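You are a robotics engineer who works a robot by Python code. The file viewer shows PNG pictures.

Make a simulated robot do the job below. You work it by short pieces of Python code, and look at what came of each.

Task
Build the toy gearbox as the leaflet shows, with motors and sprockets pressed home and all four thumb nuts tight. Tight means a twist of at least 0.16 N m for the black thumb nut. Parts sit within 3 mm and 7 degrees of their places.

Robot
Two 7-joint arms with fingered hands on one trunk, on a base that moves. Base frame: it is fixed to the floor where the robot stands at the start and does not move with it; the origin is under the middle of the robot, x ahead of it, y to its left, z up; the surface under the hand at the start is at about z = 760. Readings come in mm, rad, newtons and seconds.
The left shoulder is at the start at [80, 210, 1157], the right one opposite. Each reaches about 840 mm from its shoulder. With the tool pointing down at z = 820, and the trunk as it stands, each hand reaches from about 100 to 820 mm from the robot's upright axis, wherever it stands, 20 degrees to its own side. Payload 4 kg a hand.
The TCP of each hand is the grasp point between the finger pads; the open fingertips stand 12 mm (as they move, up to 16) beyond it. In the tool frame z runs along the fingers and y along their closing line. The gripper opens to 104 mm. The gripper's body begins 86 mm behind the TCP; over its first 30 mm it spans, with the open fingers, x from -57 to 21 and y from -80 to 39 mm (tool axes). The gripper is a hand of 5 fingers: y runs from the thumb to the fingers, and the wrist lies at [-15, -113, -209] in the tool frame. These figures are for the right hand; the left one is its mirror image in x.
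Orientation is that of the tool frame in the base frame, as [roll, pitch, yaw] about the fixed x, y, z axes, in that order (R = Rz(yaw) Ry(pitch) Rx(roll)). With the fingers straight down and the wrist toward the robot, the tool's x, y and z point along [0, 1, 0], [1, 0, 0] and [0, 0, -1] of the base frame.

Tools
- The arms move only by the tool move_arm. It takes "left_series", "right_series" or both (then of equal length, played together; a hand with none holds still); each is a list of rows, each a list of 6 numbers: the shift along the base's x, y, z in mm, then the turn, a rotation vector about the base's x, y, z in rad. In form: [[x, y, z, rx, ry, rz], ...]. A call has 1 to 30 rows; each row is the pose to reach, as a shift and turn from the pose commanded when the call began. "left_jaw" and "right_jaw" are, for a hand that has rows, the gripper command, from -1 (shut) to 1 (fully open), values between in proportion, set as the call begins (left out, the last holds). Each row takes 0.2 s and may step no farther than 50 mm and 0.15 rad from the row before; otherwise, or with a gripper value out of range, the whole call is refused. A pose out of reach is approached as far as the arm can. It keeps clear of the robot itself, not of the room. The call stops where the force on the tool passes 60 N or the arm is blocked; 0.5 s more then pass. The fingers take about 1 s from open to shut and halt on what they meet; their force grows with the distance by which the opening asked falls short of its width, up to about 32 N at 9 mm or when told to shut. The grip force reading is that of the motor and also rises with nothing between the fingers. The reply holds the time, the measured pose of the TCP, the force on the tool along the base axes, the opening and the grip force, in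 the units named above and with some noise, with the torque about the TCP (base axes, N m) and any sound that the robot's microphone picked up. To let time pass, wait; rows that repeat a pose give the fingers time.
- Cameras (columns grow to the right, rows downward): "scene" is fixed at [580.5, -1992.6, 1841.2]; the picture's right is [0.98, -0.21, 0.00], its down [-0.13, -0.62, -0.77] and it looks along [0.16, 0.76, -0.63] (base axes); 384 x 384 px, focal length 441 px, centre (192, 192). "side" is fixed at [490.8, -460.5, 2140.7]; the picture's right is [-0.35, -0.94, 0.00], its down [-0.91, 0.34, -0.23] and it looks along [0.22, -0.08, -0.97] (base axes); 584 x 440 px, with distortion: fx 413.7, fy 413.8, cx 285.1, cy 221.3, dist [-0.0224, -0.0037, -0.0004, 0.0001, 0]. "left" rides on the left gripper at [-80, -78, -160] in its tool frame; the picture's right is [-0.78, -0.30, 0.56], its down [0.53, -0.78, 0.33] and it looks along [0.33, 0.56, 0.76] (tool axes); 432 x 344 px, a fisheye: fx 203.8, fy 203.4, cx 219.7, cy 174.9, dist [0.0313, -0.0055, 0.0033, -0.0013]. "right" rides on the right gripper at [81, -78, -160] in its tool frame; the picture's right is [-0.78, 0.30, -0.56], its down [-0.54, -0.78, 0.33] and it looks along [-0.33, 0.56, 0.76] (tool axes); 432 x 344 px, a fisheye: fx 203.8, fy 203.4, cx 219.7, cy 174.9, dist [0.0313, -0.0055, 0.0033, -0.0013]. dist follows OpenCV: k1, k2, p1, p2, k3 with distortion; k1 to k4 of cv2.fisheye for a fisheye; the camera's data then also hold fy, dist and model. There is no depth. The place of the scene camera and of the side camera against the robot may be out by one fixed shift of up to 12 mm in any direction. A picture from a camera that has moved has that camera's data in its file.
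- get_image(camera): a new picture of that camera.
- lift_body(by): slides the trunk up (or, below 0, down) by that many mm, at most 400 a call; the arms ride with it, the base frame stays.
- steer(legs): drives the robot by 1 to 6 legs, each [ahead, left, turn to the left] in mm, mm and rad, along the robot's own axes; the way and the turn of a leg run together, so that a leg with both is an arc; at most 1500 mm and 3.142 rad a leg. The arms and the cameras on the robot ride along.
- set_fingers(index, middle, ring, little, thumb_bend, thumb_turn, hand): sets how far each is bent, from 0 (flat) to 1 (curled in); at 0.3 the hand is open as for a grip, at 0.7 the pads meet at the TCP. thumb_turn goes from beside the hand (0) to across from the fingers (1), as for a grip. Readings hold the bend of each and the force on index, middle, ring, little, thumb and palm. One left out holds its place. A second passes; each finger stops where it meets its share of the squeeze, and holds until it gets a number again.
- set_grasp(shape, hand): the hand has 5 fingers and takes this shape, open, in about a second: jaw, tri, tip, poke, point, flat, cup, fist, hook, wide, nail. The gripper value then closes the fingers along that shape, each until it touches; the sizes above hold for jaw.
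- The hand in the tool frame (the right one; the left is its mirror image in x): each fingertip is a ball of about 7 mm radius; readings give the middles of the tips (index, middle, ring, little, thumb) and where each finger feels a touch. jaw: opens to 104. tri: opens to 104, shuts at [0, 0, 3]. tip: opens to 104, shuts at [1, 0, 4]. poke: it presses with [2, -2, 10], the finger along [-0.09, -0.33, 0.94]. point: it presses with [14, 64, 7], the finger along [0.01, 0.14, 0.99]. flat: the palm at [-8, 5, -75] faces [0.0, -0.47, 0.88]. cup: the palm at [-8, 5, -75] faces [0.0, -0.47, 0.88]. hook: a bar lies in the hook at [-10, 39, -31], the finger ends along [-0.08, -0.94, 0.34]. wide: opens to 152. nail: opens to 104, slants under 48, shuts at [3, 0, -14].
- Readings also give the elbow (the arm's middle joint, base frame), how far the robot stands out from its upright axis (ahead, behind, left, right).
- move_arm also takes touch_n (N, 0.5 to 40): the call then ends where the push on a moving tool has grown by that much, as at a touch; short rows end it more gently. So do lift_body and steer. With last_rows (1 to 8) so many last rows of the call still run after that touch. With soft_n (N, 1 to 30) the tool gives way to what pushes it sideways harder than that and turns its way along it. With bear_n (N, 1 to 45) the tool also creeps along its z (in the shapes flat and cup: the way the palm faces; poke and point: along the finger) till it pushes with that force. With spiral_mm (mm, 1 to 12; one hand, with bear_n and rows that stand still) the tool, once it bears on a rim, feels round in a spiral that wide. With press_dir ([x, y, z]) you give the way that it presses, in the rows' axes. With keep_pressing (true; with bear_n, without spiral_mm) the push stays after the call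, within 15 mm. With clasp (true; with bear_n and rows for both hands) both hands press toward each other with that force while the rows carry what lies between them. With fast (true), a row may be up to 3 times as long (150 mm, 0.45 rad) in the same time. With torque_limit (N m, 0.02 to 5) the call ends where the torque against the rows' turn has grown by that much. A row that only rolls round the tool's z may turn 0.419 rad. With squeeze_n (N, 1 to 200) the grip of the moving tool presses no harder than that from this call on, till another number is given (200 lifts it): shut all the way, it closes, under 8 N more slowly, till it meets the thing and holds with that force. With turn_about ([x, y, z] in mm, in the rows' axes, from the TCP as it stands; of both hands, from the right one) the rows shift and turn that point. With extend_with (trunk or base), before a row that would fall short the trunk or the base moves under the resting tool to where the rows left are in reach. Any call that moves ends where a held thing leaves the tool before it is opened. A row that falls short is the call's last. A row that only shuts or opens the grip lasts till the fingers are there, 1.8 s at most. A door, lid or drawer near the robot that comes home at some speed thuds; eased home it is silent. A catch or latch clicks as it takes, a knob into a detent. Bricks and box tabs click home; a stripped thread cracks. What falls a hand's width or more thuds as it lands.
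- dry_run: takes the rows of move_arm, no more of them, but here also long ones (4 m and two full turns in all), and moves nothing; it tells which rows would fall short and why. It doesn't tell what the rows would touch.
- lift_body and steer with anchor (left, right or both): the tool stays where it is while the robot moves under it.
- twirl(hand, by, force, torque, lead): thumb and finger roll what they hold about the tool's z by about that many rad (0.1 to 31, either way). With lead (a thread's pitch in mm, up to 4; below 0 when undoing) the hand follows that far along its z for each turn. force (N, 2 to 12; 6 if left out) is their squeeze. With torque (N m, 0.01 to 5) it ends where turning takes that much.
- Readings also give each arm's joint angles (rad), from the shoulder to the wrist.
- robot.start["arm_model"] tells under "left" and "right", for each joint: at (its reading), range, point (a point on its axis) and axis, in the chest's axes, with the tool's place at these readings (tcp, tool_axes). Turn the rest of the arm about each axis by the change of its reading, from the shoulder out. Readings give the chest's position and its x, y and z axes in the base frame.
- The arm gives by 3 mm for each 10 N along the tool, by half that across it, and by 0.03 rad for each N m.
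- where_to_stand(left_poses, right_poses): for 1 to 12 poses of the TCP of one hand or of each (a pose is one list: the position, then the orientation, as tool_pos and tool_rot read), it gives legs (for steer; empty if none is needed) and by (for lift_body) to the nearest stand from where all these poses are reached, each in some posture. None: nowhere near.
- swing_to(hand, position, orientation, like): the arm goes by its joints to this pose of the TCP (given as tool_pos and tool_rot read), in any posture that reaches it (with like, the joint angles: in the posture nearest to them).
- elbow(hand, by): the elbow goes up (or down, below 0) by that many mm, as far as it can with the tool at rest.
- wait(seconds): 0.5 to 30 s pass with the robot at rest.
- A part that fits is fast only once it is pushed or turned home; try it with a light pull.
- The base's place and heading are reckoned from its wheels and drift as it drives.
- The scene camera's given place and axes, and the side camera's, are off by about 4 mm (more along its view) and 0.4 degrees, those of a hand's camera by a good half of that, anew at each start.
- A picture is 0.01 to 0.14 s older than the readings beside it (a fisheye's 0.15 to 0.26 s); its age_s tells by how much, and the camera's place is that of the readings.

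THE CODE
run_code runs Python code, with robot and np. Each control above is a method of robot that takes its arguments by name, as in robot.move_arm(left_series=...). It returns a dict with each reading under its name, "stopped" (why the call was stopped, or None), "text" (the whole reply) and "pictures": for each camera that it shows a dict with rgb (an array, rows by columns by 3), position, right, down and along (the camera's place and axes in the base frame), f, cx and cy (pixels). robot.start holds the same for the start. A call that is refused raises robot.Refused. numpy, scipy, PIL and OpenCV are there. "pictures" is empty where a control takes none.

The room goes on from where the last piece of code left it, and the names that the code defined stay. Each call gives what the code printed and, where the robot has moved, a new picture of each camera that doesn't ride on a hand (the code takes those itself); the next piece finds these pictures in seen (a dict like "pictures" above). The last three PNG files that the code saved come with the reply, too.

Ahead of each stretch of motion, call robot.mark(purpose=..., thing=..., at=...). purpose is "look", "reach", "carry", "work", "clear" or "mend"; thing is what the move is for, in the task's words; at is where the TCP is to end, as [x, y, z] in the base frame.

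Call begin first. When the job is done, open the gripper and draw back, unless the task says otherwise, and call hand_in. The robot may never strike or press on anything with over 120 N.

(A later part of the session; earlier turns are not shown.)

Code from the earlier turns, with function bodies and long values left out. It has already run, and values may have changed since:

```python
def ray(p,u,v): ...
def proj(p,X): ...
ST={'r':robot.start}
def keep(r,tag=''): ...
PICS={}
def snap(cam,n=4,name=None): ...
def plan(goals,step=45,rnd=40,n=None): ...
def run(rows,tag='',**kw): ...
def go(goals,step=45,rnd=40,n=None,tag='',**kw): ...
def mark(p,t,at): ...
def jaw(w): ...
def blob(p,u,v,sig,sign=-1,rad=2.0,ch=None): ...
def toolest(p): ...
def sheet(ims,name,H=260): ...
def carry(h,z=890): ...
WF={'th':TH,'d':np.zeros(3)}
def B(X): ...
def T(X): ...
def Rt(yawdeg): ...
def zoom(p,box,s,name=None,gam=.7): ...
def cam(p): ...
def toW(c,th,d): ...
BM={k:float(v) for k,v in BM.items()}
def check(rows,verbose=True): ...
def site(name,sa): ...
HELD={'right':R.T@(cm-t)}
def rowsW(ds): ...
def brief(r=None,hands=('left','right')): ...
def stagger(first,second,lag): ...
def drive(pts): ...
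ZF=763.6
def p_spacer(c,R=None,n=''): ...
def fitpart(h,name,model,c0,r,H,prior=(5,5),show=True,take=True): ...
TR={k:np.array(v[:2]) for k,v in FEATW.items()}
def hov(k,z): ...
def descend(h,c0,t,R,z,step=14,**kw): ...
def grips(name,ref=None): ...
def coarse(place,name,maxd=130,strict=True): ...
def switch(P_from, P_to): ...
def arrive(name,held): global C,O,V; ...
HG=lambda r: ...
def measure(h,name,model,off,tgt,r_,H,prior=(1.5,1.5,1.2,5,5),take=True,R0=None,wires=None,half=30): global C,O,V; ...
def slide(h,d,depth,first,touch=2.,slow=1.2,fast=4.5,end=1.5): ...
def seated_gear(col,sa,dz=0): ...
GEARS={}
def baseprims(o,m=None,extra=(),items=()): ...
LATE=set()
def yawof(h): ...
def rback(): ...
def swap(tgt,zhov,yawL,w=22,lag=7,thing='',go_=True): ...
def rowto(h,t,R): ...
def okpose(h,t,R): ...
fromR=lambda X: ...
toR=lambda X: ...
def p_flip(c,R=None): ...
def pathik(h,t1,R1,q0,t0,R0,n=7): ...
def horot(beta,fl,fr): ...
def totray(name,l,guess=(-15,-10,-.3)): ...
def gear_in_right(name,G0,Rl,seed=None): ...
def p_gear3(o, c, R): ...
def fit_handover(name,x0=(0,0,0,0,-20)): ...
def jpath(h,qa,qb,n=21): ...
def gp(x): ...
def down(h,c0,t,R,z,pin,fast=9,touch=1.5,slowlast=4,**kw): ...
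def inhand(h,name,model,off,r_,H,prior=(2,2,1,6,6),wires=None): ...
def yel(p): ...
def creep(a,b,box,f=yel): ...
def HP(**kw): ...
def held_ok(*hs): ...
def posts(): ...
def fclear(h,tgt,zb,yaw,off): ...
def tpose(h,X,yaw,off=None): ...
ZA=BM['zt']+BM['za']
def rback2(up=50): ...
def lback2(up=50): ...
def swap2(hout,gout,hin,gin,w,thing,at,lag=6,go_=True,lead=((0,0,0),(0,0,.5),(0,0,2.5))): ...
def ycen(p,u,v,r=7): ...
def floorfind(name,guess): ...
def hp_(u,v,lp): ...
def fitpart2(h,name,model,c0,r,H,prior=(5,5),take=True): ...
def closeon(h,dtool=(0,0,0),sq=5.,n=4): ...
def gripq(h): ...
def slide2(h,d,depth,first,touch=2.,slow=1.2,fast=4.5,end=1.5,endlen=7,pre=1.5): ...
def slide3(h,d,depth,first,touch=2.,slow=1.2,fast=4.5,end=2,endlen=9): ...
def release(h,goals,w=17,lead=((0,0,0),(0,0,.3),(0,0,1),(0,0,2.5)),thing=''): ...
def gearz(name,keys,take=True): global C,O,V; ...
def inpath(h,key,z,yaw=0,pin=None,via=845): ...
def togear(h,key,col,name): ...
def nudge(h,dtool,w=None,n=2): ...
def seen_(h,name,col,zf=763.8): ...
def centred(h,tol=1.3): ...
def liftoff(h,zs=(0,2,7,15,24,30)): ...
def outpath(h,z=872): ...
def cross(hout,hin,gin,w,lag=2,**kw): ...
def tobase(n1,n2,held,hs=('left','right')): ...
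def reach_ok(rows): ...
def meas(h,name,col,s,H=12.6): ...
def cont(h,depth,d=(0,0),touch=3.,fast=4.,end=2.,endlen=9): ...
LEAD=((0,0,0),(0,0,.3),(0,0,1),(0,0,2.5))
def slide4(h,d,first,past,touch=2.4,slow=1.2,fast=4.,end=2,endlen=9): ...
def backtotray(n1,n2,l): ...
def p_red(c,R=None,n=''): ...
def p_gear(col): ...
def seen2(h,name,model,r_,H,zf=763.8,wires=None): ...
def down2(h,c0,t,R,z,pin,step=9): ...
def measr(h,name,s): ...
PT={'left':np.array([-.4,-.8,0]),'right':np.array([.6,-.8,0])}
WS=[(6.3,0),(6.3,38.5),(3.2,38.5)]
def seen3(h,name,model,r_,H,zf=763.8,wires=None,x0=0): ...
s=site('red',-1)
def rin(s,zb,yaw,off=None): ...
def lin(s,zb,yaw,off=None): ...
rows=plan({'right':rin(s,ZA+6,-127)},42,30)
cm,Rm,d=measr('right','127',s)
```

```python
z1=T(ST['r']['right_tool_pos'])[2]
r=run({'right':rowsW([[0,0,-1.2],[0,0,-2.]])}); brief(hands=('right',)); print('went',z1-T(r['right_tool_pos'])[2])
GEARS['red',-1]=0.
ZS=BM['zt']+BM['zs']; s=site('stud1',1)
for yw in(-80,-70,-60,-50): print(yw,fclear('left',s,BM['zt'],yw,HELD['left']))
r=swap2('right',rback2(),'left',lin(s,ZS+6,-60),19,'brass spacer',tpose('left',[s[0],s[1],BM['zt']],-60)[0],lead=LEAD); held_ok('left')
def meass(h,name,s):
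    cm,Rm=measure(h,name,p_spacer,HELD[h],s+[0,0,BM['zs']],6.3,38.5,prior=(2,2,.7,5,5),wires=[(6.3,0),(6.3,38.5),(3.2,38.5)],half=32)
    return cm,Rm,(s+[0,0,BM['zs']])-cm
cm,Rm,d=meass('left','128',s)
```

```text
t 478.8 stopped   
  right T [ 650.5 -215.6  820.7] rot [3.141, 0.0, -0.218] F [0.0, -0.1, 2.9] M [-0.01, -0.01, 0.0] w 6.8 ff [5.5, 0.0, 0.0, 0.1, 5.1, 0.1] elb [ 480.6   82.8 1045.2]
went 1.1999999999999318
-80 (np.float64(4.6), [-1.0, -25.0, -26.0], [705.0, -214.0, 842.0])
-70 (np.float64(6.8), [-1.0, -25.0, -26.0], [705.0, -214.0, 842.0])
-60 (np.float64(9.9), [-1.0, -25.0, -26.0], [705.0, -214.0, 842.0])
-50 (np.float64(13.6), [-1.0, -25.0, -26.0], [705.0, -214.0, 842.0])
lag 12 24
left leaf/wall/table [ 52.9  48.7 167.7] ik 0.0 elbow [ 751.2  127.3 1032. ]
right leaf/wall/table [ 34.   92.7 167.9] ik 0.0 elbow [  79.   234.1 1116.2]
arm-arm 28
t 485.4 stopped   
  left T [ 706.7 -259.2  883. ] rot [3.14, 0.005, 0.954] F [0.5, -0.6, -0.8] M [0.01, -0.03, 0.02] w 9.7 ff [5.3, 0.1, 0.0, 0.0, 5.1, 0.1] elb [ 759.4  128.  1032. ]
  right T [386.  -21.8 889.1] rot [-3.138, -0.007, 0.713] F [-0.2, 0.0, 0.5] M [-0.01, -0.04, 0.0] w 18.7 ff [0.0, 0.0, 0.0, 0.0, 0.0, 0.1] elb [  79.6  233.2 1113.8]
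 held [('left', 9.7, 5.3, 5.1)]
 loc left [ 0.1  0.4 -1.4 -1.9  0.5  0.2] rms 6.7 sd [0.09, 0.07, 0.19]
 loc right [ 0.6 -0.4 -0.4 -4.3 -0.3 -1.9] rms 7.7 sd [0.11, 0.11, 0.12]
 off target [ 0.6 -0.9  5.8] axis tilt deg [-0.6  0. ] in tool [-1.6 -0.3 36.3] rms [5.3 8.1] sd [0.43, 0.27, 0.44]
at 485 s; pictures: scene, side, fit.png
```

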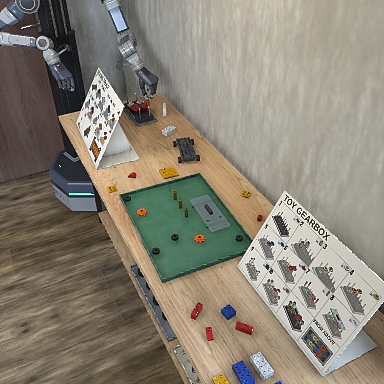

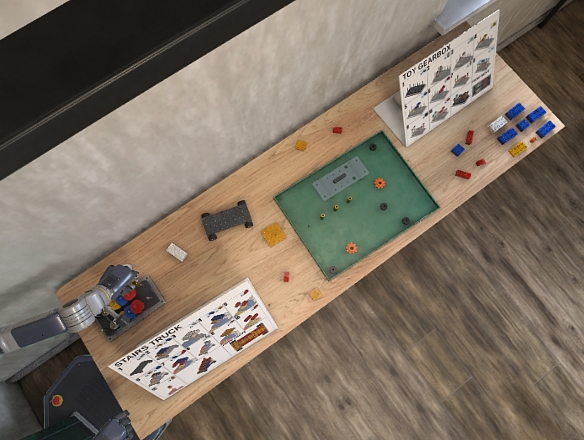

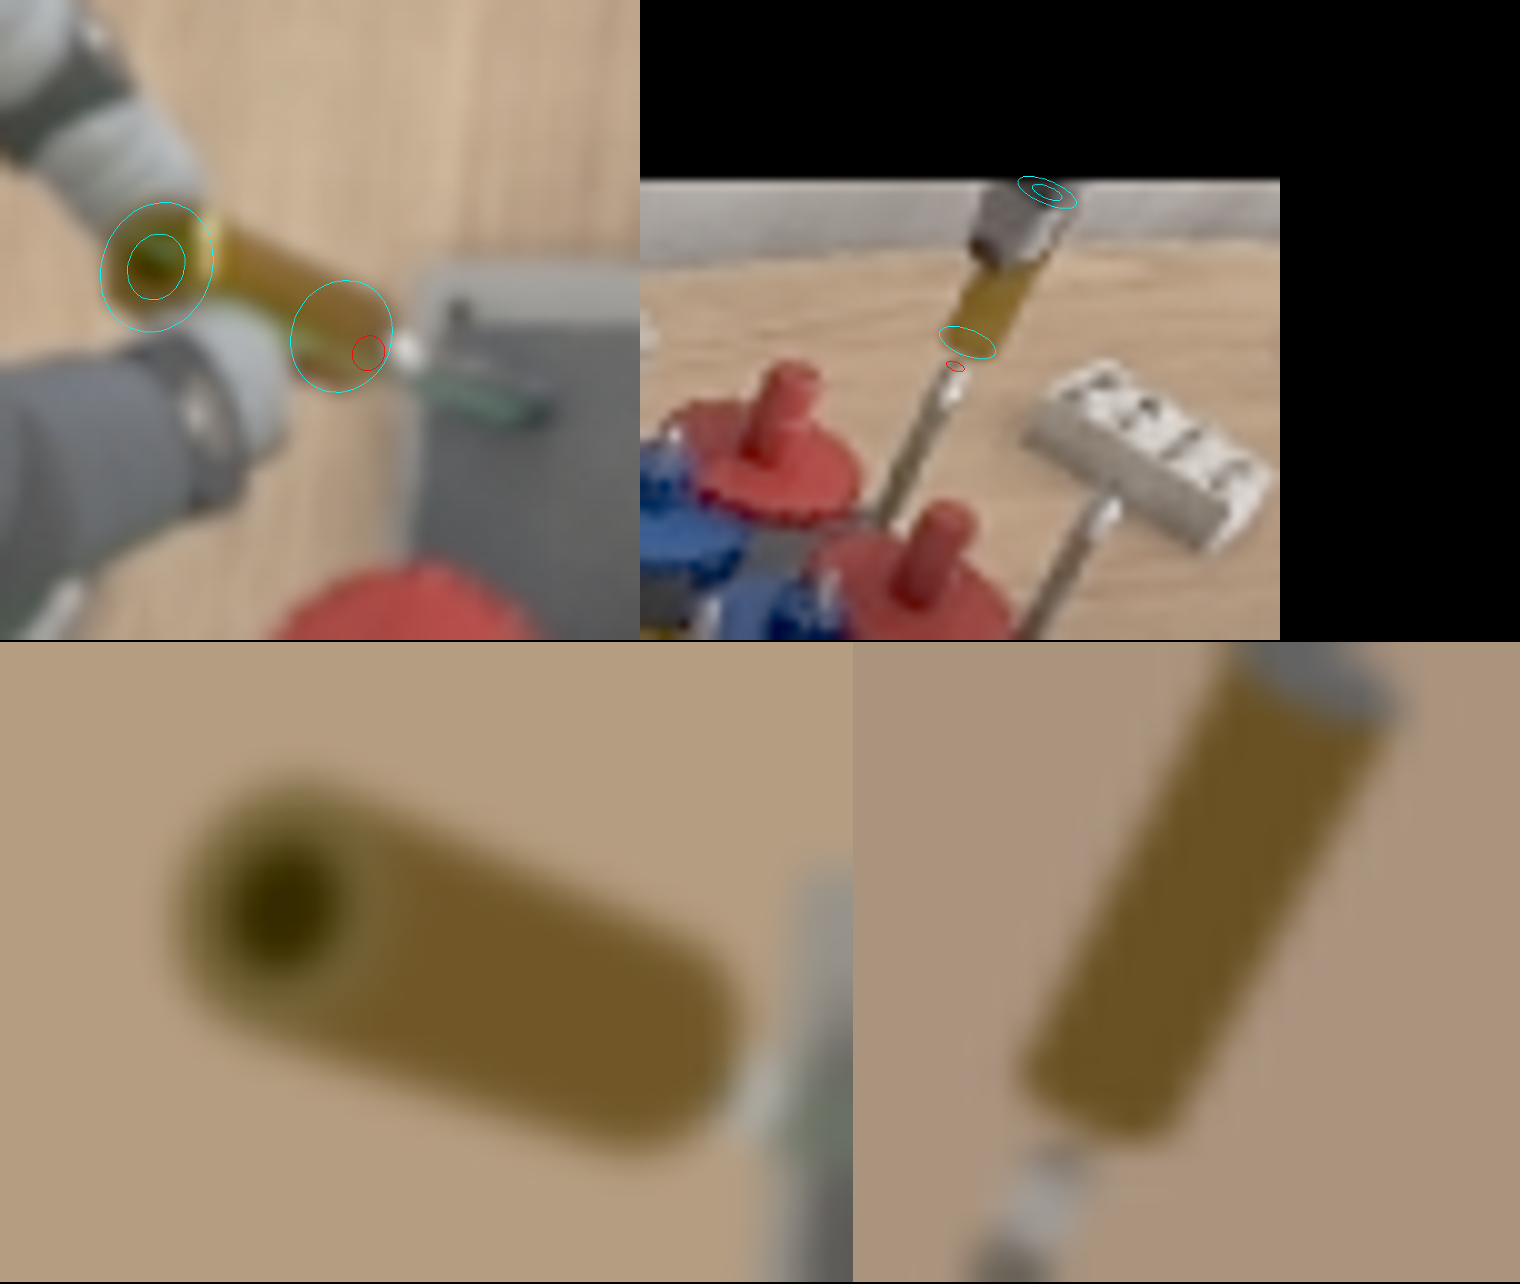

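```python
w=slide4('left',d[:2],5.8,51.5,touch=3.,slow=1.5,fast=5,end=2,endlen=4)
```

```text
t 488.8 stopped   
  left T [ 705.2 -259.3  825.5] rot [3.14, 0.005, 0.956] F [0.9, 0.7, 2.3] M [-0.04, 0.01, 0.03] w 8.7 ff [6.3, 0.0, 0.0, 0.1, 5.7, 0.1] elb [ 753.   136.5 1023.1]
  went 57.5 past tip 51.7 of 51.5
  left w 8.7 F 6.3 5.7 tips [-0.5 12.4  3.4] [ -1.3 -10.8   2.3] mid [-0.9  0.8  2.8] touch [-1.8, 6.9, 4.3] [-2.5, -4.5, 2.9]
at 489 s; pictures: scene, side
```

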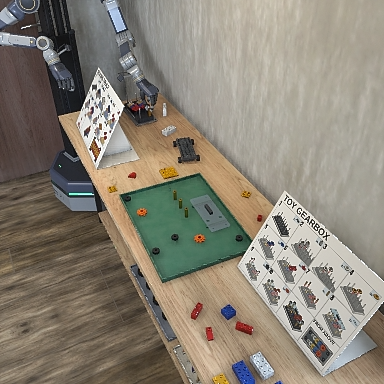

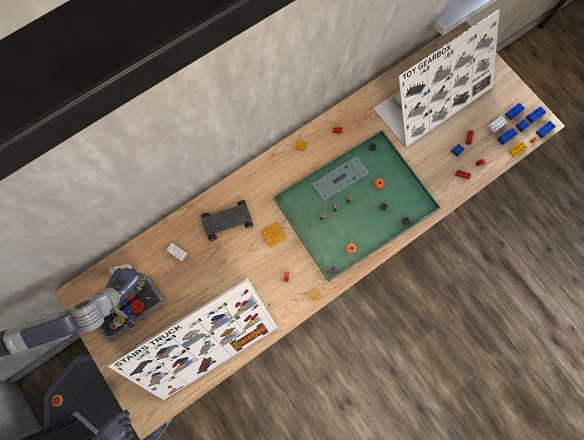

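```python
print(type(LATE)); (LATE.add if isinstance(LATE,set) else LATE.append)(('sp',1,1))
r=release('left',lback2(60),23,thing='brass spacer')
gearz('129',[('red',1),('red',-1)])
```

```text
<class 'set'>
left leaf/wall/table [ 50.1  45.6 166.4] ik 0.0 elbow [ 644.2  486.  1067.2]
arm-arm 160
t 494.0 stopped   
  left T [769.9  93.6 890.6] rot [3.136, -0.003, 0.721] F [-0.2, -0.2, 0.3] M [-0.03, 0.0, 0.0] w 21.3 ff [0.0, 0.1, 0.0, 0.0, 0.1, 0.1] elb [ 629.2  479.9 1072.6]
 loc left [-1.  -0.4  0.9 -0.3  0.2 -8.5] rms 6.9 sd [0.08, 0.21, 0.21]
 loc right [-0.2  0.4  0.4 -2.5 -1.1 -7.4] rms 7.9 sd [0.1, 0.11, 0.12]
   ('red', 1) dz 0.0 sd [0.2]
   ('red', -1) dz 0.0 sd [0.2]
at 494 s; pictures: scene, side, fit.png
```

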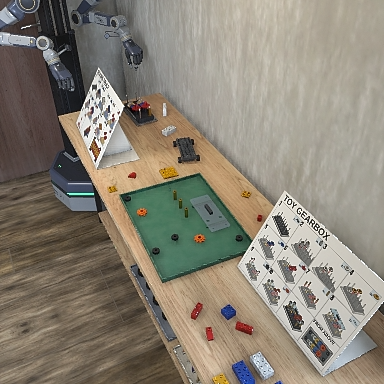

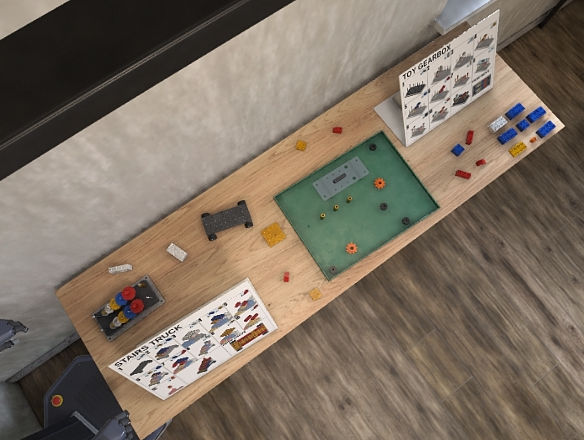

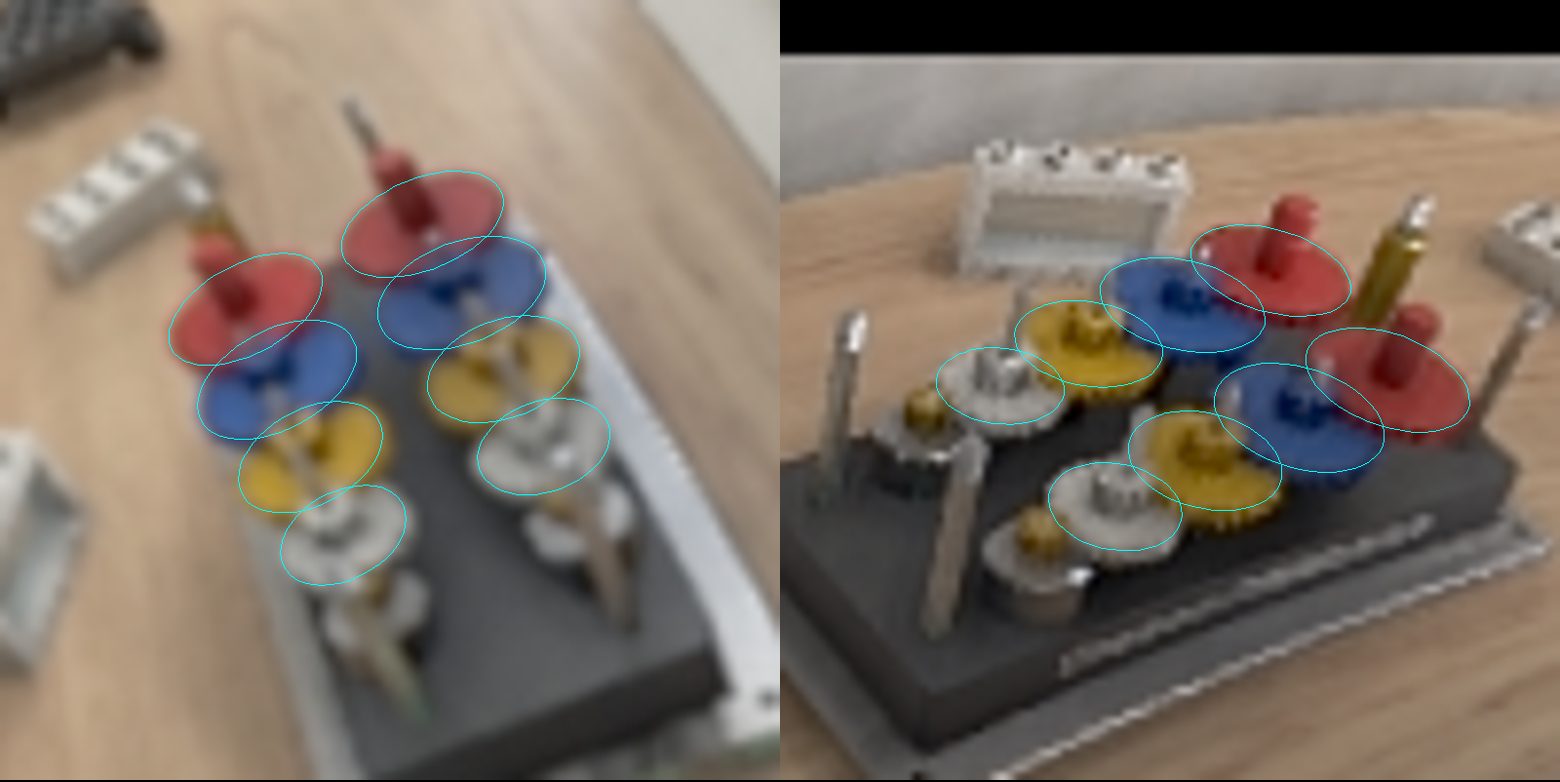

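```python
mark('reach','brass spacer',B([548,-971,800]))
backtotray('130','131',-900)
r=keep(robot.set_grasp(shape='tip',hand='right'))
mark('reach','brass spacer',hov('sp4',799))
rows=plan({'right':inpath('right','sp4',822,pin=PT['right'],via=862)},42,30); check(rows); assert reach_ok(rows); r=run(rows,right_jaw=jaw(22)); brief(hands=('right',))
c0,t,R,ims=fitpart2('right','132',p_spacer,[*TR['sp4'],ZF],6.3,38.5); sheet(ims,'fit2.png',420)
assert np.linalg.norm(c0[:2]-TR['sp4'])<8
r=down2('right',c0,t,R,798.5,np.array([0.3,-.3,0])); o=seen3('right','133',p_spacer,6.3,38.5,wires=WS)
```

```text
t 497.7 None  odo [27.5 13.2] 3.3 w 21.3 18.7
 coarse 22 of 91 scale 0.9926 shift [ 1.9 18.2] dth 2.55
 robot at [28.3 14.4] 0.8
t 502.6 None  odo [  21.7 -907.1] 0.7 w 21.3 18.7
 coarse 79 of 294 scale 0.992 shift [-15.7 -22.8] dth -2.35
 robot at [  28.8 -914.9] 3.3
 tray-base [ 7.1 -7.8] 2.65
right leaf/wall/table [314.9 264.8 167.7] ik 0.0 elbow [  141.4 -1035.1   994.3]
arm-arm 164
t 506.6 stopped   
  right T [ 550.6 -972.5  825.1] rot [3.14, 0.004, 1.998] F [0.4, 1.0, -0.1] M [0.01, -0.01, 0.02] w 19.6 ff [0.0, 0.0, 0.0, 0.0, 0.1, 0.1] elb [  138.3 -1020.4  1000.5]
 part right [ 549.8 -967.6  763.6] in tool [ 4.9 -0.7 61. ] tool z 824.7 rms 3.9
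t 508.0 stopped   
  right T [ 549.2 -967.8  797.4] rot [3.14, 0.004, 1.998] F [0.1, -0.3, 0.5] M [-0.03, 0.0, 0.0] w 19.6 ff [0.0, 0.0, 0.0, 0.0, 0.0, 0.0] elb [  136.  -1026.7   998.4]
  right w 19.6 F 0.0 0.0 tips [-0.3 18.3  4.3] [ -0.6 -18.6   3. ] mid [-0.4 -0.2  3.6] touch None None
 in hand right [ 0.9 -0.7 33.5] tilt deg [-0. -0.] rms 4.2 [0.2 0.2 0.1 0.5 0.5]
at 508 s; pictures: scene, side, fit2.png, fit.png
```

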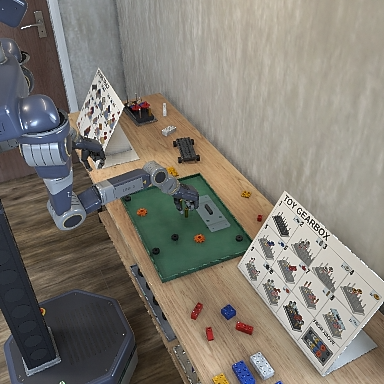

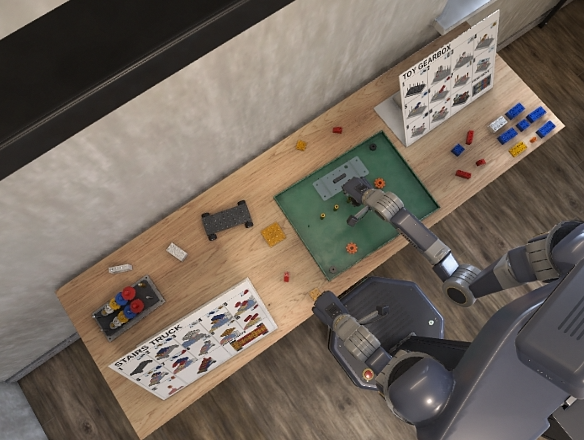

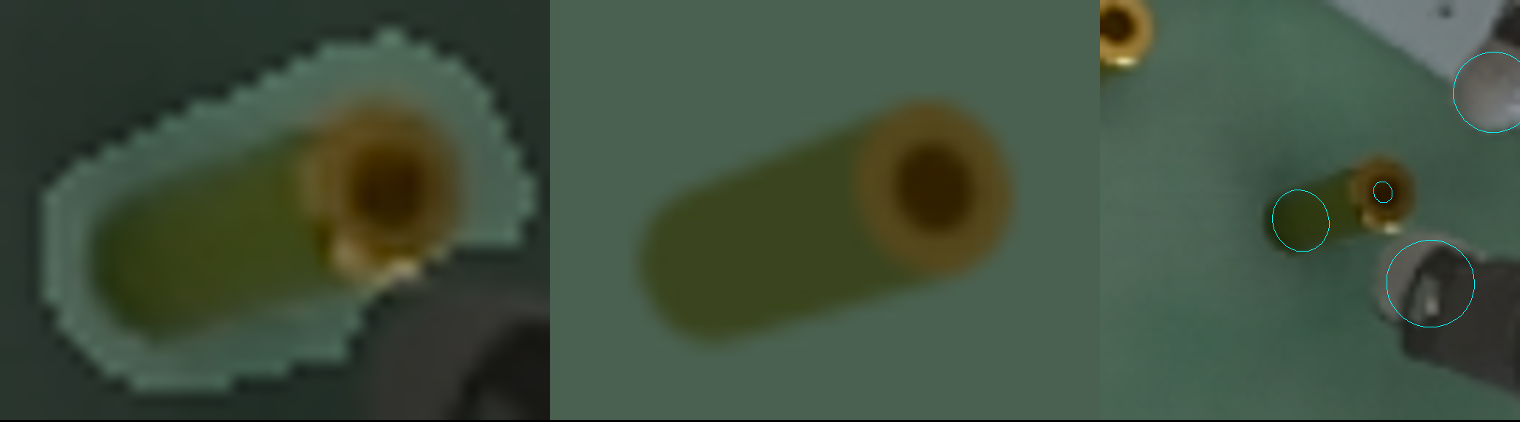

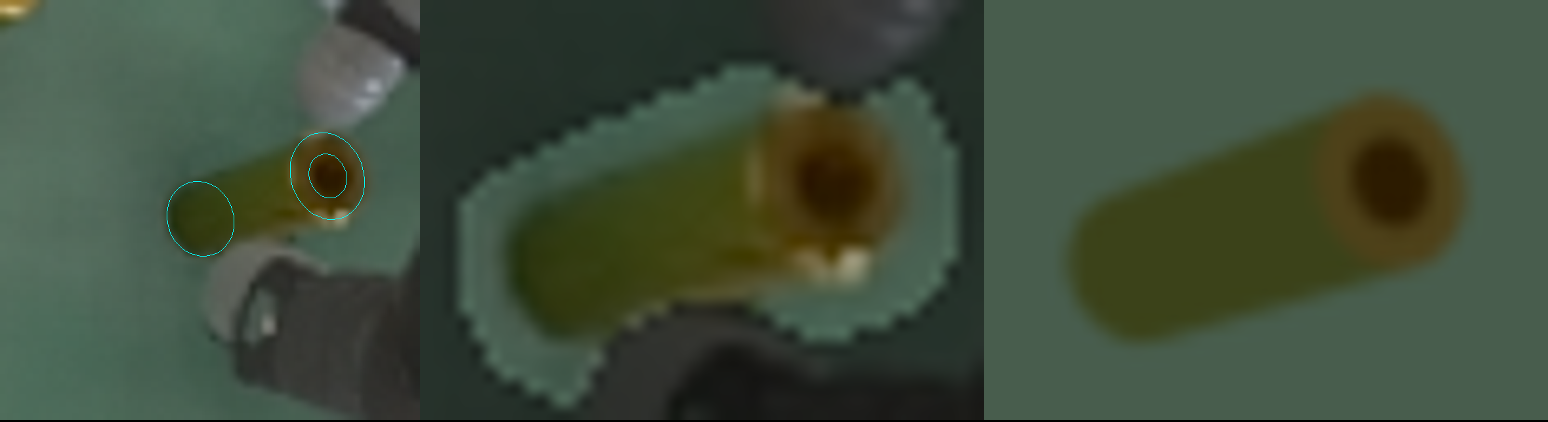

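```python
r=closeon('right',sq=6,n=3); gripq('right'); assert centred('right')
mark('carry','brass spacer',carry('right')[0]); ok=liftoff('right'); snap('right',4,'r134'); o,ims=inhand('right','134',p_spacer,(0.7,-.5,33.6),6.3,38.5,prior=(3,3,.3,6,6),wires=WS); HELD['right']=o
assert ok
mark('reach','brass spacer',hov('sp2',799))
def cross(hout,hin,gin,w,lag=2,z=872,**kw):
    ra=plan({hout:outpath(hout,z)},42,30); rb=plan({hin:gin},42,30)
    for lg in range(lag,lag+10):
        rows=stagger(ra,rb,lg); dm=check(rows,False)
        if dm>30: break
    print('lag',lg,round(dm)); assert dm>10; r=run(rows,**({hin+'_jaw':jaw(w)} if w else {}),**kw); brief(); return r
r=cross('right','left',inpath('left','sp2',822,pin=PT['left'],via=862),None,lag=1,z=890); held_ok('right')
c0,t,R,ims=fitpart2('left','135',p_spacer,[*TR['sp2'],ZF],6.3,38.5); sheet(ims,'fit2.png',420)
assert np.linalg.norm(c0[:2]-TR['sp2'])<8
r=down2('left',c0,t,R,798.,np.array([0.,-.4,0])); o=seen3('left','136',p_spacer,6.3,38.5,wires=WS)
```

```text
t 509.7 stopped   
  right T [ 549.3 -967.7  797.4] rot [3.14, 0.004, 1.998] F [0.1, 0.6, -0.3] M [0.0, 0.02, 0.0] w 8.4 ff [5.5, 0.0, 0.0, 0.0, 5.4, 0.1] elb [  136.  -1026.7   998.4]
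  right w 8.4 F 5.5 5.4 tips [ 1.1 10.7  4.2] [ -0.2 -11.8   3.1] mid [ 0.5 -0.6  3.7] touch [-0.1, 7.0, 4.1] [0.4, -6.5, 3.4]
  touch offset -0.3
  right w 7.5 F 5.2 5.2 tips [ 1.1 10.7  4.2] [ -0.2 -11.8   3.1] mid [ 0.5 -0.6  3.7] touch [-0.1, 7.0, 4.3] [0.8, -5.8, 2.6]
 held [('right', 7.5, 5.2, 5.2)]
  touch offset -0.1
 in hand right [-0.5 -0.5 33.6] tilt deg [2.6 0.6] rms 2.4 [0.4 0.5 0.3 2.1 2. ]
lag 1 60
t 515.0 stopped   
  left T [ 552.5 -860.8  820.9] rot [3.14, 0.002, 2.001] F [-0.8, -0.2, 0.3] M [0.0, 0.02, 0.03] w 21.3 ff [0.0, 0.1, 0.0, 0.0, 0.0, 0.0] elb [ 189.  -681.5  997.4]
  right T [  319.1 -1098.6   891.3] rot [-3.138, -0.001, 2.057] F [1.0, 1.0, 0.0] M [0.01, 0.0, 0.0] w 7.8 ff [5.0, 0.0, 0.0, 0.1, 5.0, 0.0] elb [    5.4 -1341.3  1121.2]
 held [('right', 7.8, 5.0, 5.0)]
 part left [ 550.5 -857.   763.6] in tool [ 3.7 -2.7 57.4] tool z 821.1 rms 2.8
t 516.9 stopped   
  left T [ 549.5 -854.1  799.4] rot [3.14, 0.002, 2.001] F [-0.1, -0.6, 0.5] M [0.0, 0.04, 0.01] w 21.3 ff [0.0, 0.0, 0.0, 0.0, 0.1, 0.0] elb [ 178.1 -680.8  994.8]
  left w 21.3 F 0.0 0.1 tips [ 0.2 17.7  4.1] [  1.7 -20.5   3.9] mid [ 0.9 -1.4  4. ] touch None None
 in hand left [-0.6  0.9 35.1] tilt deg [ 0. -0.] rms 3.8 [0.3 0.3 0.1 0.5 0.5]
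at 517 s; pictures: scene, side, fit2.png, fit.png
```

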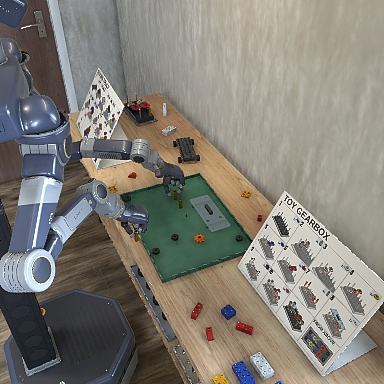

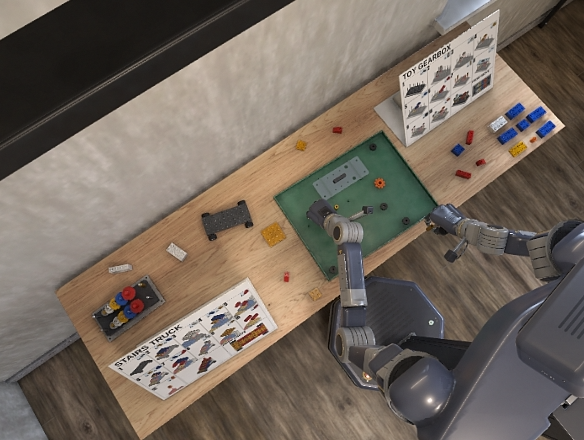

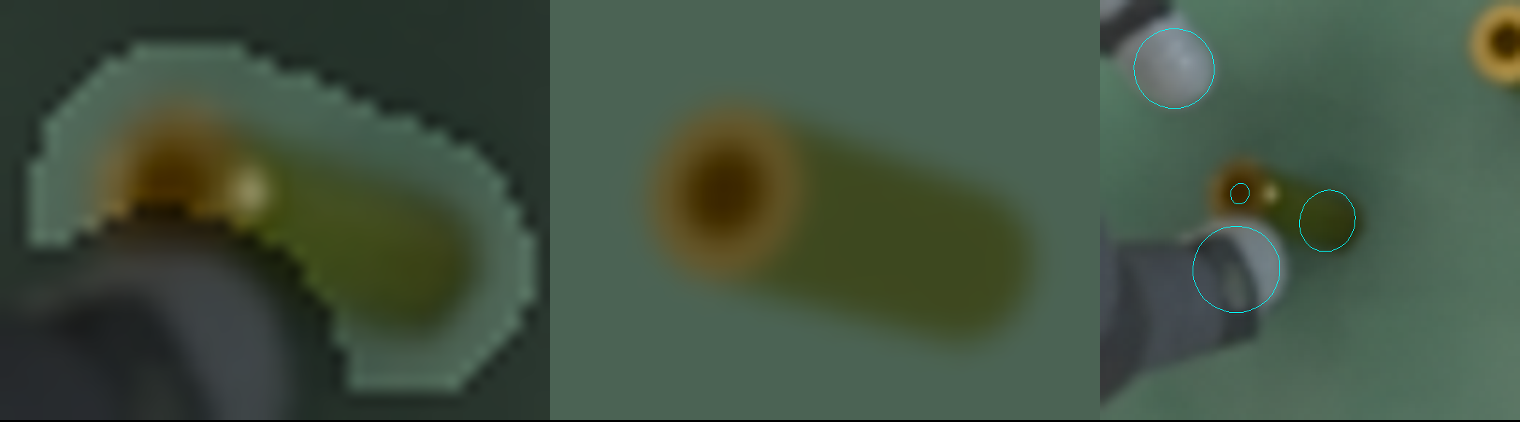

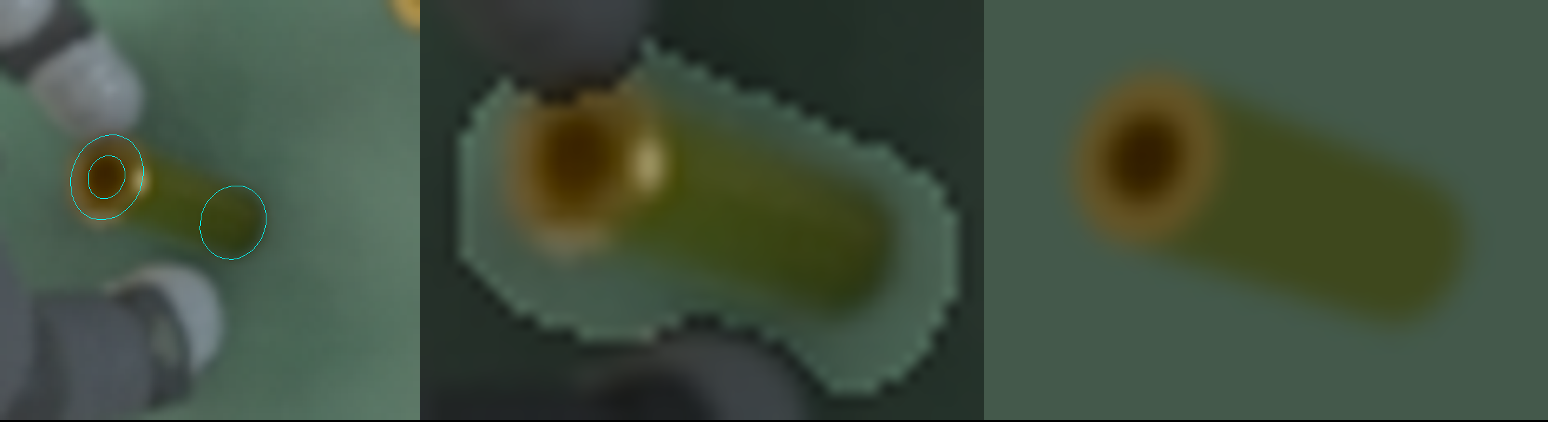

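```python
r=closeon('left',sq=6,n=3); gripq('left'); assert centred('left')
mark('carry','brass spacer',carry('left')[0]); ok=liftoff('left'); p=snap('left',12,'l137'); o,ims=inhand('left','137',p_spacer,(-0.4,0,35.1),6.3,38.5,prior=(3,3,.3,6,6),wires=WS); HELD['left']=o
c=toW(cam(p),WF['th'],WF['d']); u,v=proj(c,np.array([630,-995,780.]))[0]; print(u,v)
sheet([zoom(p,(int(u)-60,int(v)-75,int(u)+60,int(v)+75),6)],'fit.png',900)
```

```text
t 518.6 stopped   
  left T [ 549.6 -853.9  799.5] rot [3.14, 0.002, 2.001] F [0.2, 1.1, 1.5] M [0.01, 0.02, 0.01] w 6.8 ff [5.3, 0.0, 0.0, 0.0, 4.9, 0.0] elb [ 177.3 -681.1  993.2]
  left w 6.8 F 5.3 4.9 tips [-1.4 10.   3.9] [ -0.6 -12.4   3. ] mid [-1.  -1.2  3.5] touch [-2.3, 6.1, 4.4] [-1.9, -5.9, 2.3]
  touch offset -1.1
  left w 6.8 F 4.9 4.9 tips [-0.8 10.   4.2] [ -0.6 -12.4   3. ] mid [-0.7 -1.2  3.6] touch [-2.0, 6.2, 4.4] [-2.2, -7.3, 2.9]
 held [('left', 6.8, 4.9, 4.9)]
  touch offset -1.4
 in hand left [-1.  -0.7 35.1] tilt deg [-0.5 -2.3] rms 2.7 [0.6 0.6 0.3 2.6 2.4]
311.8616928911375 105.49010763710652
at 520 s; pictures: scene, side, fit.png
```

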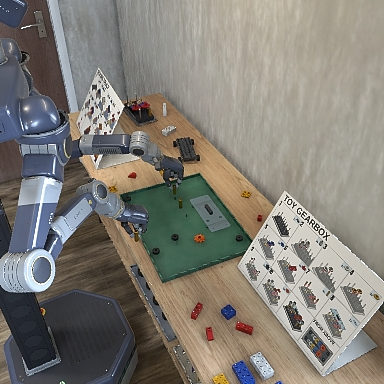

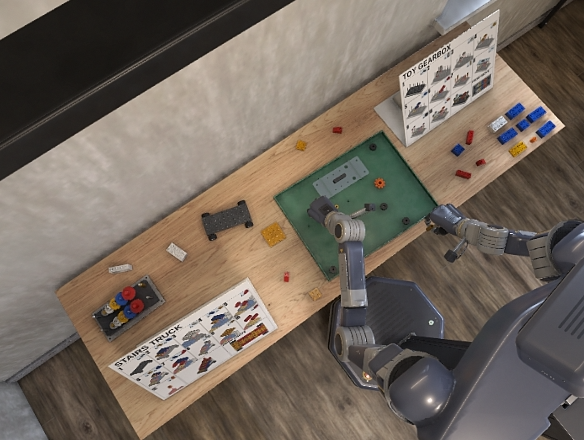

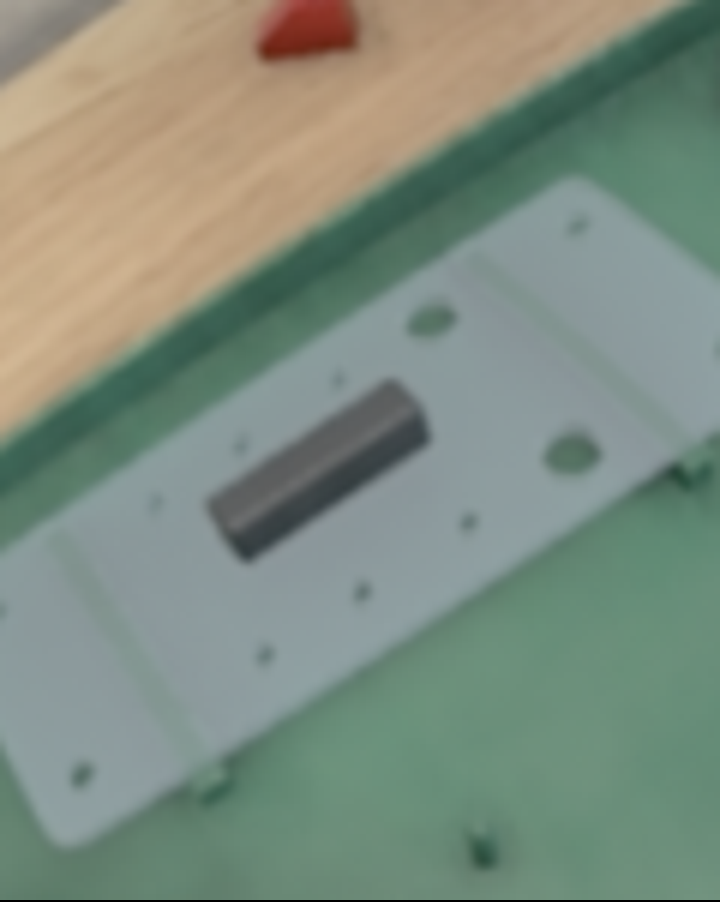

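```python
sheet([zoom(PICS[k],(195,178,245,228),12,gam=.55) for k in('l124','l137')],'fit.png',600)
for k in('l124','l137'):
    p=PICS[k]; c=cam(p); t_,R_=toolest(p); u,v=proj(c,t_+R_@np.array([-1,-.5,-3.]))[0]; b=blob(p,u,v,2.0,rad=3); o_,d_=ray(c,b[0],b[1]); zt_={'l124':36.2,'l137':35.1}[k]-38.5
    ol=R_.T@(o_-t_); dl=R_.T@d_; print(k,ol+dl*(zt_-ol[2])/dl[2])
```

```text
l124 [-1.2  2.3 -2.3]
l137 [-2.4  1.9 -3.4]
at 520 s; pictures: fit.png
```

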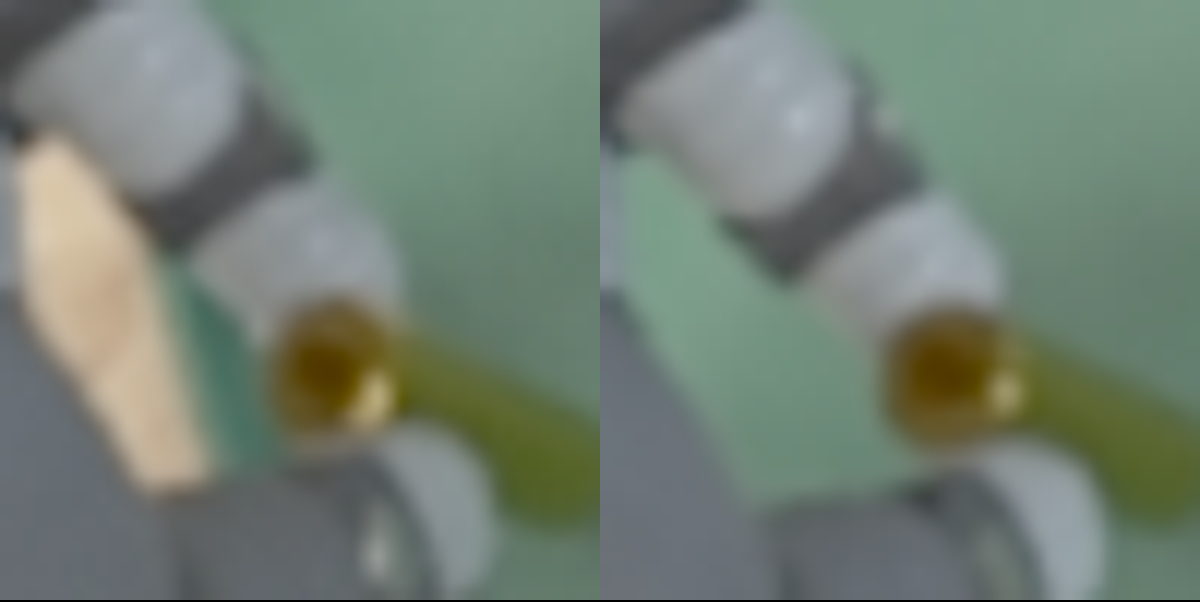

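```python
r=go({'left':outpath('left',890)},step=42,rnd=30); held_ok('left','right'); gripq('left'); 
assert centred('left',2.0)
mark('carry','brass spacer',B([705,-92,880]))
tobase('138','139',HP(left=(6.3,39),right=(6.3,39)))
s=site('stud0',1)
for yw in(-80,-70,-60): print(yw,fclear('left',s,BM['zt'],yw,HELD['left']))
rows=plan({'left':lin(s,ZS+6,-70)},42,30); check(rows); assert reach_ok(rows)
mark('carry','brass spacer',tpose('left',[s[0],s[1],BM['zt']],-70)[0])
r=run(rows); brief(); held_ok('left','right')
cm,Rm,d=meass('left','140',s)
```

```text
held [('left', 6.8, 4.7, 4.8), ('right', 7.8, 5.4, 5.4)]
  left w 6.8 F 4.7 4.8 tips [-0.8 10.   4.2] [ -0.3 -11.9   3.2] mid [-0.6 -1.   3.7] touch [-2.1, 7.1, 3.3] [-2.0, -6.3, 3.1]
  touch offset -1.5
t 528.7 None  odo [20.  29.9] -0.0 w 6.8 7.8
 held [('left', 6.8, 4.8, 4.9), ('right', 7.8, 5.4, 5.4)]
 coarse 46 of 133 scale 0.9986 shift [6.3 4. ] dth 1.49
 robot at [56.4 40.3] -2.6
t 532.4 None  odo [491.2 293.5] -75.8 w 6.8 8.3
 held [('left', 6.8, 4.6, 4.7), ('right', 8.3, 5.3, 5.2)]
  left w 6.8 F 4.6 4.7 tips [-0.8 10.   4.2] [ -0.3 -11.9   3.2] mid [-0.6 -1.   3.7] touch [-1.6, 5.9, 4.1] [-2.5, -5.3, 2.3]
  right w 8.3 F 5.3 5.2 tips [ 1.2 11.1  4.3] [  1.2 -12.2   3.2] mid [ 1.2 -0.5  3.8] touch [0.9, 7.0, 4.4] [1.0, -5.9, 2.7]
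 coarse 665 of 1127 scale 1.0052 shift [-13.4  -3.9] dth -1.57
 robot at [494.2 294. ] -74.2
 loc left [-0.5 -0.4  0.  -0.7 -0.9 -5.1] rms 6.8 sd [0.07, 0.21, 0.22]
 loc right [-0.1 -0.6 -1.1 -1.5 -2.4 -4.6] rms 7.8 sd [0.1, 0.1, 0.11]
[-0.   1.1]
 robot [496.1 294.4] -74.5
-80 (np.float64(13.0), [-6.0, 25.0, -27.0], [705.0, -137.0, 834.0])
-70 (np.float64(13.7), [-6.0, 25.0, -27.0], [705.0, -137.0, 834.0])
-60 (np.float64(15.6), [-5.0, 22.0, -22.0], [705.0, -137.0, 834.0])
left leaf/wall/table [ 86.2  54.7 171.2] ik 0.0 elbow [721.3 298.9 986.2]
arm-arm 148
t 534.9 stopped   
  left T [709.2 -91.3 881.4] rot [3.137, 0.001, 0.801] F [0.2, 1.0, -0.5] M [0.02, 0.01, 0.03] w 6.8 ff [4.6, 0.1, 0.0, 0.0, 4.7, 0.0] elb [717.1 299.5 982.3]
  right T [377.2 -27.  891.3] rot [3.138, 0.002, 0.724] F [0.2, -0.6, -0.5] M [0.02, 0.0, 0.0] w 8.7 ff [5.8, 0.1, 0.0, 0.0, 5.9, 0.0] elb [  74.5  230.8 1121.9]
 held [('left', 6.8, 4.6, 4.7), ('right', 8.7, 5.8, 5.9)]
 loc left [-1.9 -1.2 -1.4 -1.7  4.1 -2.4] rms 6.9 sd [0.06, 0.08, 0.15]
 loc right [-0.6 -0.1 -1.5 -0.4 -1.  -2.7] rms 7.9 sd [0.11, 0.1, 0.12]
 off target [ 1.  -0.1  5.1] axis tilt deg [-2.2 -0.4] in tool [-1.3 -0.8 34.9] rms [6.  6.2] sd [0.5, 0.39, 0.56]
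at 535 s; pictures: scene, side, fit.png
```

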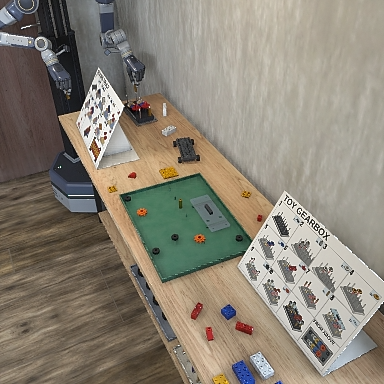

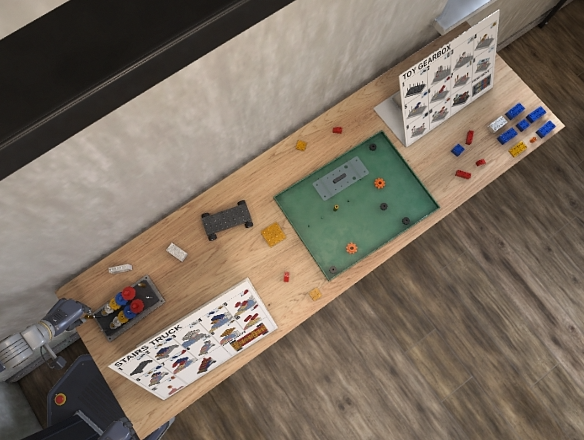

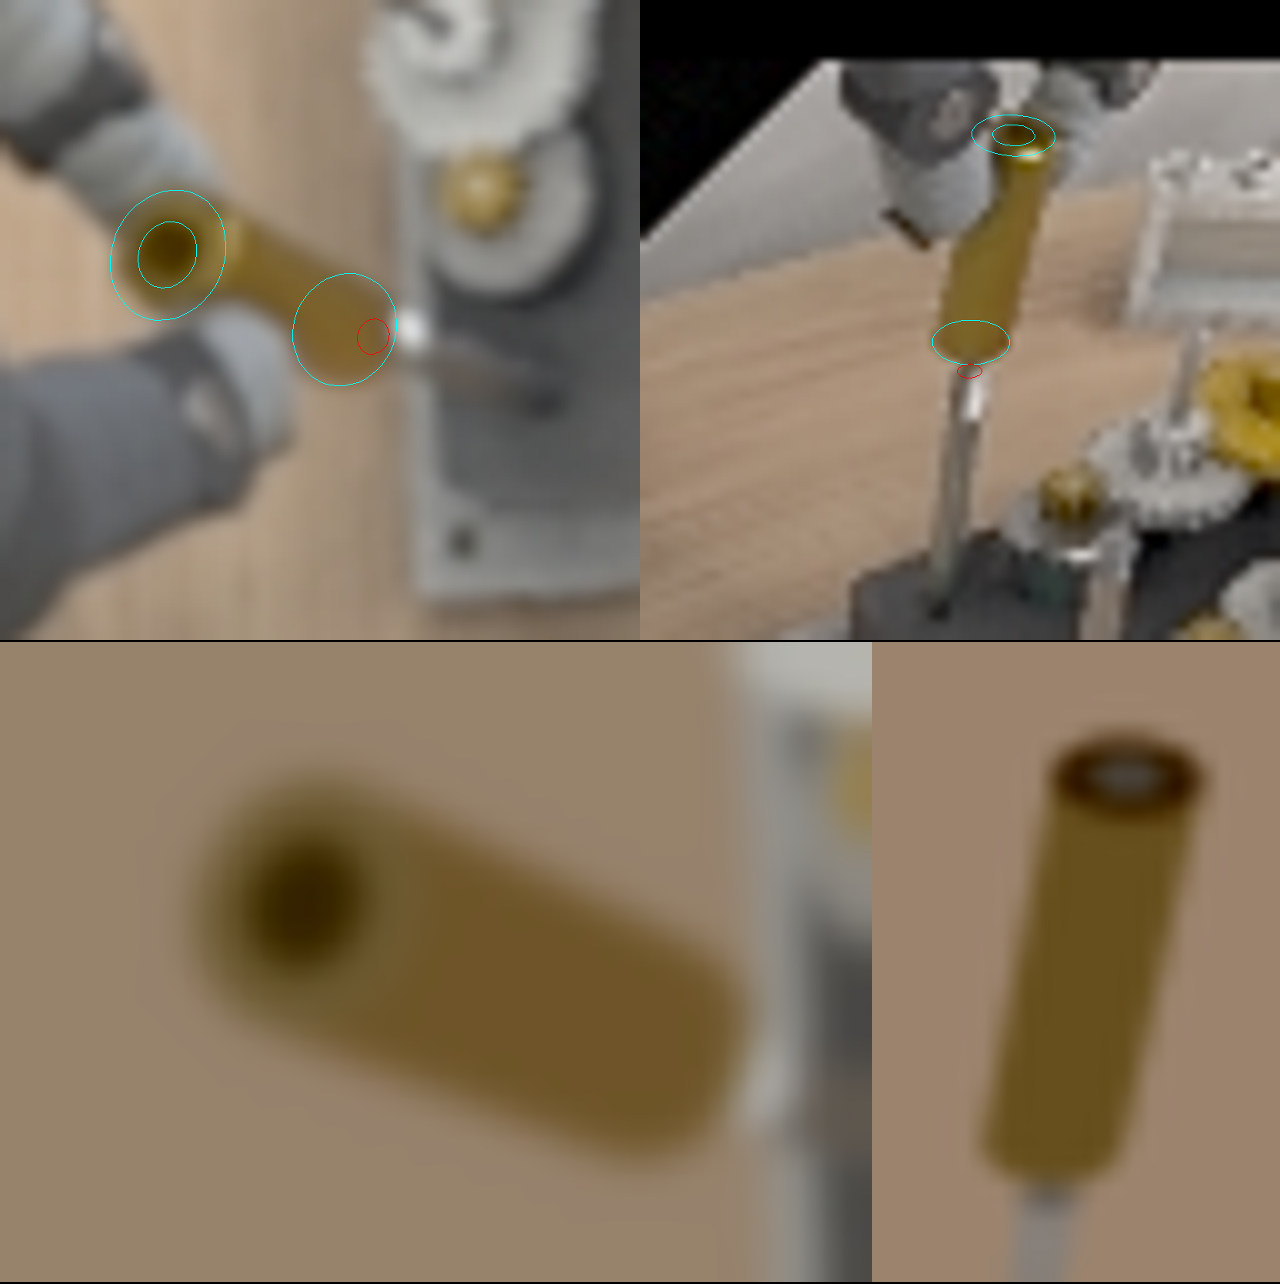

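```python
w=slide4('left',d[:2]*.7,5.1,51.4,touch=3.,slow=1.5,fast=5,end=2,endlen=4)
assert w>49
LATE.add(('sp',0,1)); s=site('stud1',-1)
for yw in(-100,-110,-120,-130): print(yw,fclear('right',s,BM['zt'],yw,HELD['right']))
rows=swap2('left',lback2(60),'right',rin(s,ZS+6,-120),23,'brass spacer',None,lag=1,lead=LEAD,go_=False); print(reach_ok(rows))
rr_=plan({'right':[tpose('right',[s[0],s[1],880],-120),tpose('right',[s[0],s[1],BM['zt']],-120)]}); print(reach_ok(rr_))
```

```text
t 538.4 stopped   
  left T [708.5 -92.5 825.6] rot [-3.141, 0.003, 0.802] F [2.5, 1.1, 0.4] M [0.0, 0.03, -0.01] w 6.7 ff [5.9, 0.0, 0.0, 0.0, 5.3, 0.1] elb [712.  315.6 987.2]
  went 55.8 past tip 50.7 of 51.4
  left w 6.7 F 5.9 5.3 tips [-0.8 10.   4.2] [  0.  -12.2   2.1] mid [-0.4 -1.1  3.2] touch [-1.9, 6.6, 5.2] [-0.9, -5.5, 2.7]
-100 (np.float64(3.0), [2.0, -26.0, -25.0], [655.0, -214.0, 842.0])
-110 (np.float64(5.9), [2.0, -26.0, -25.0], [655.0, -214.0, 842.0])
-120 (np.float64(9.6), [2.0, -26.0, -25.0], [655.0, -214.0, 842.0])
-130 (np.float64(13.8), [2.0, -26.0, -25.0], [655.0, -214.0, 842.0])
lag 14 28
left leaf/wall/table [ 86.3  51.8 170.7] ik 0.0 elbow [ 635.9  469.1 1073. ]
right leaf/wall/table [ 20.4  90.7 169. ] ik 0.0 elbow [ 485.1   55.3 1059.2]
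arm-arm 21
True
True
at 538 s; pictures: scene, side
```

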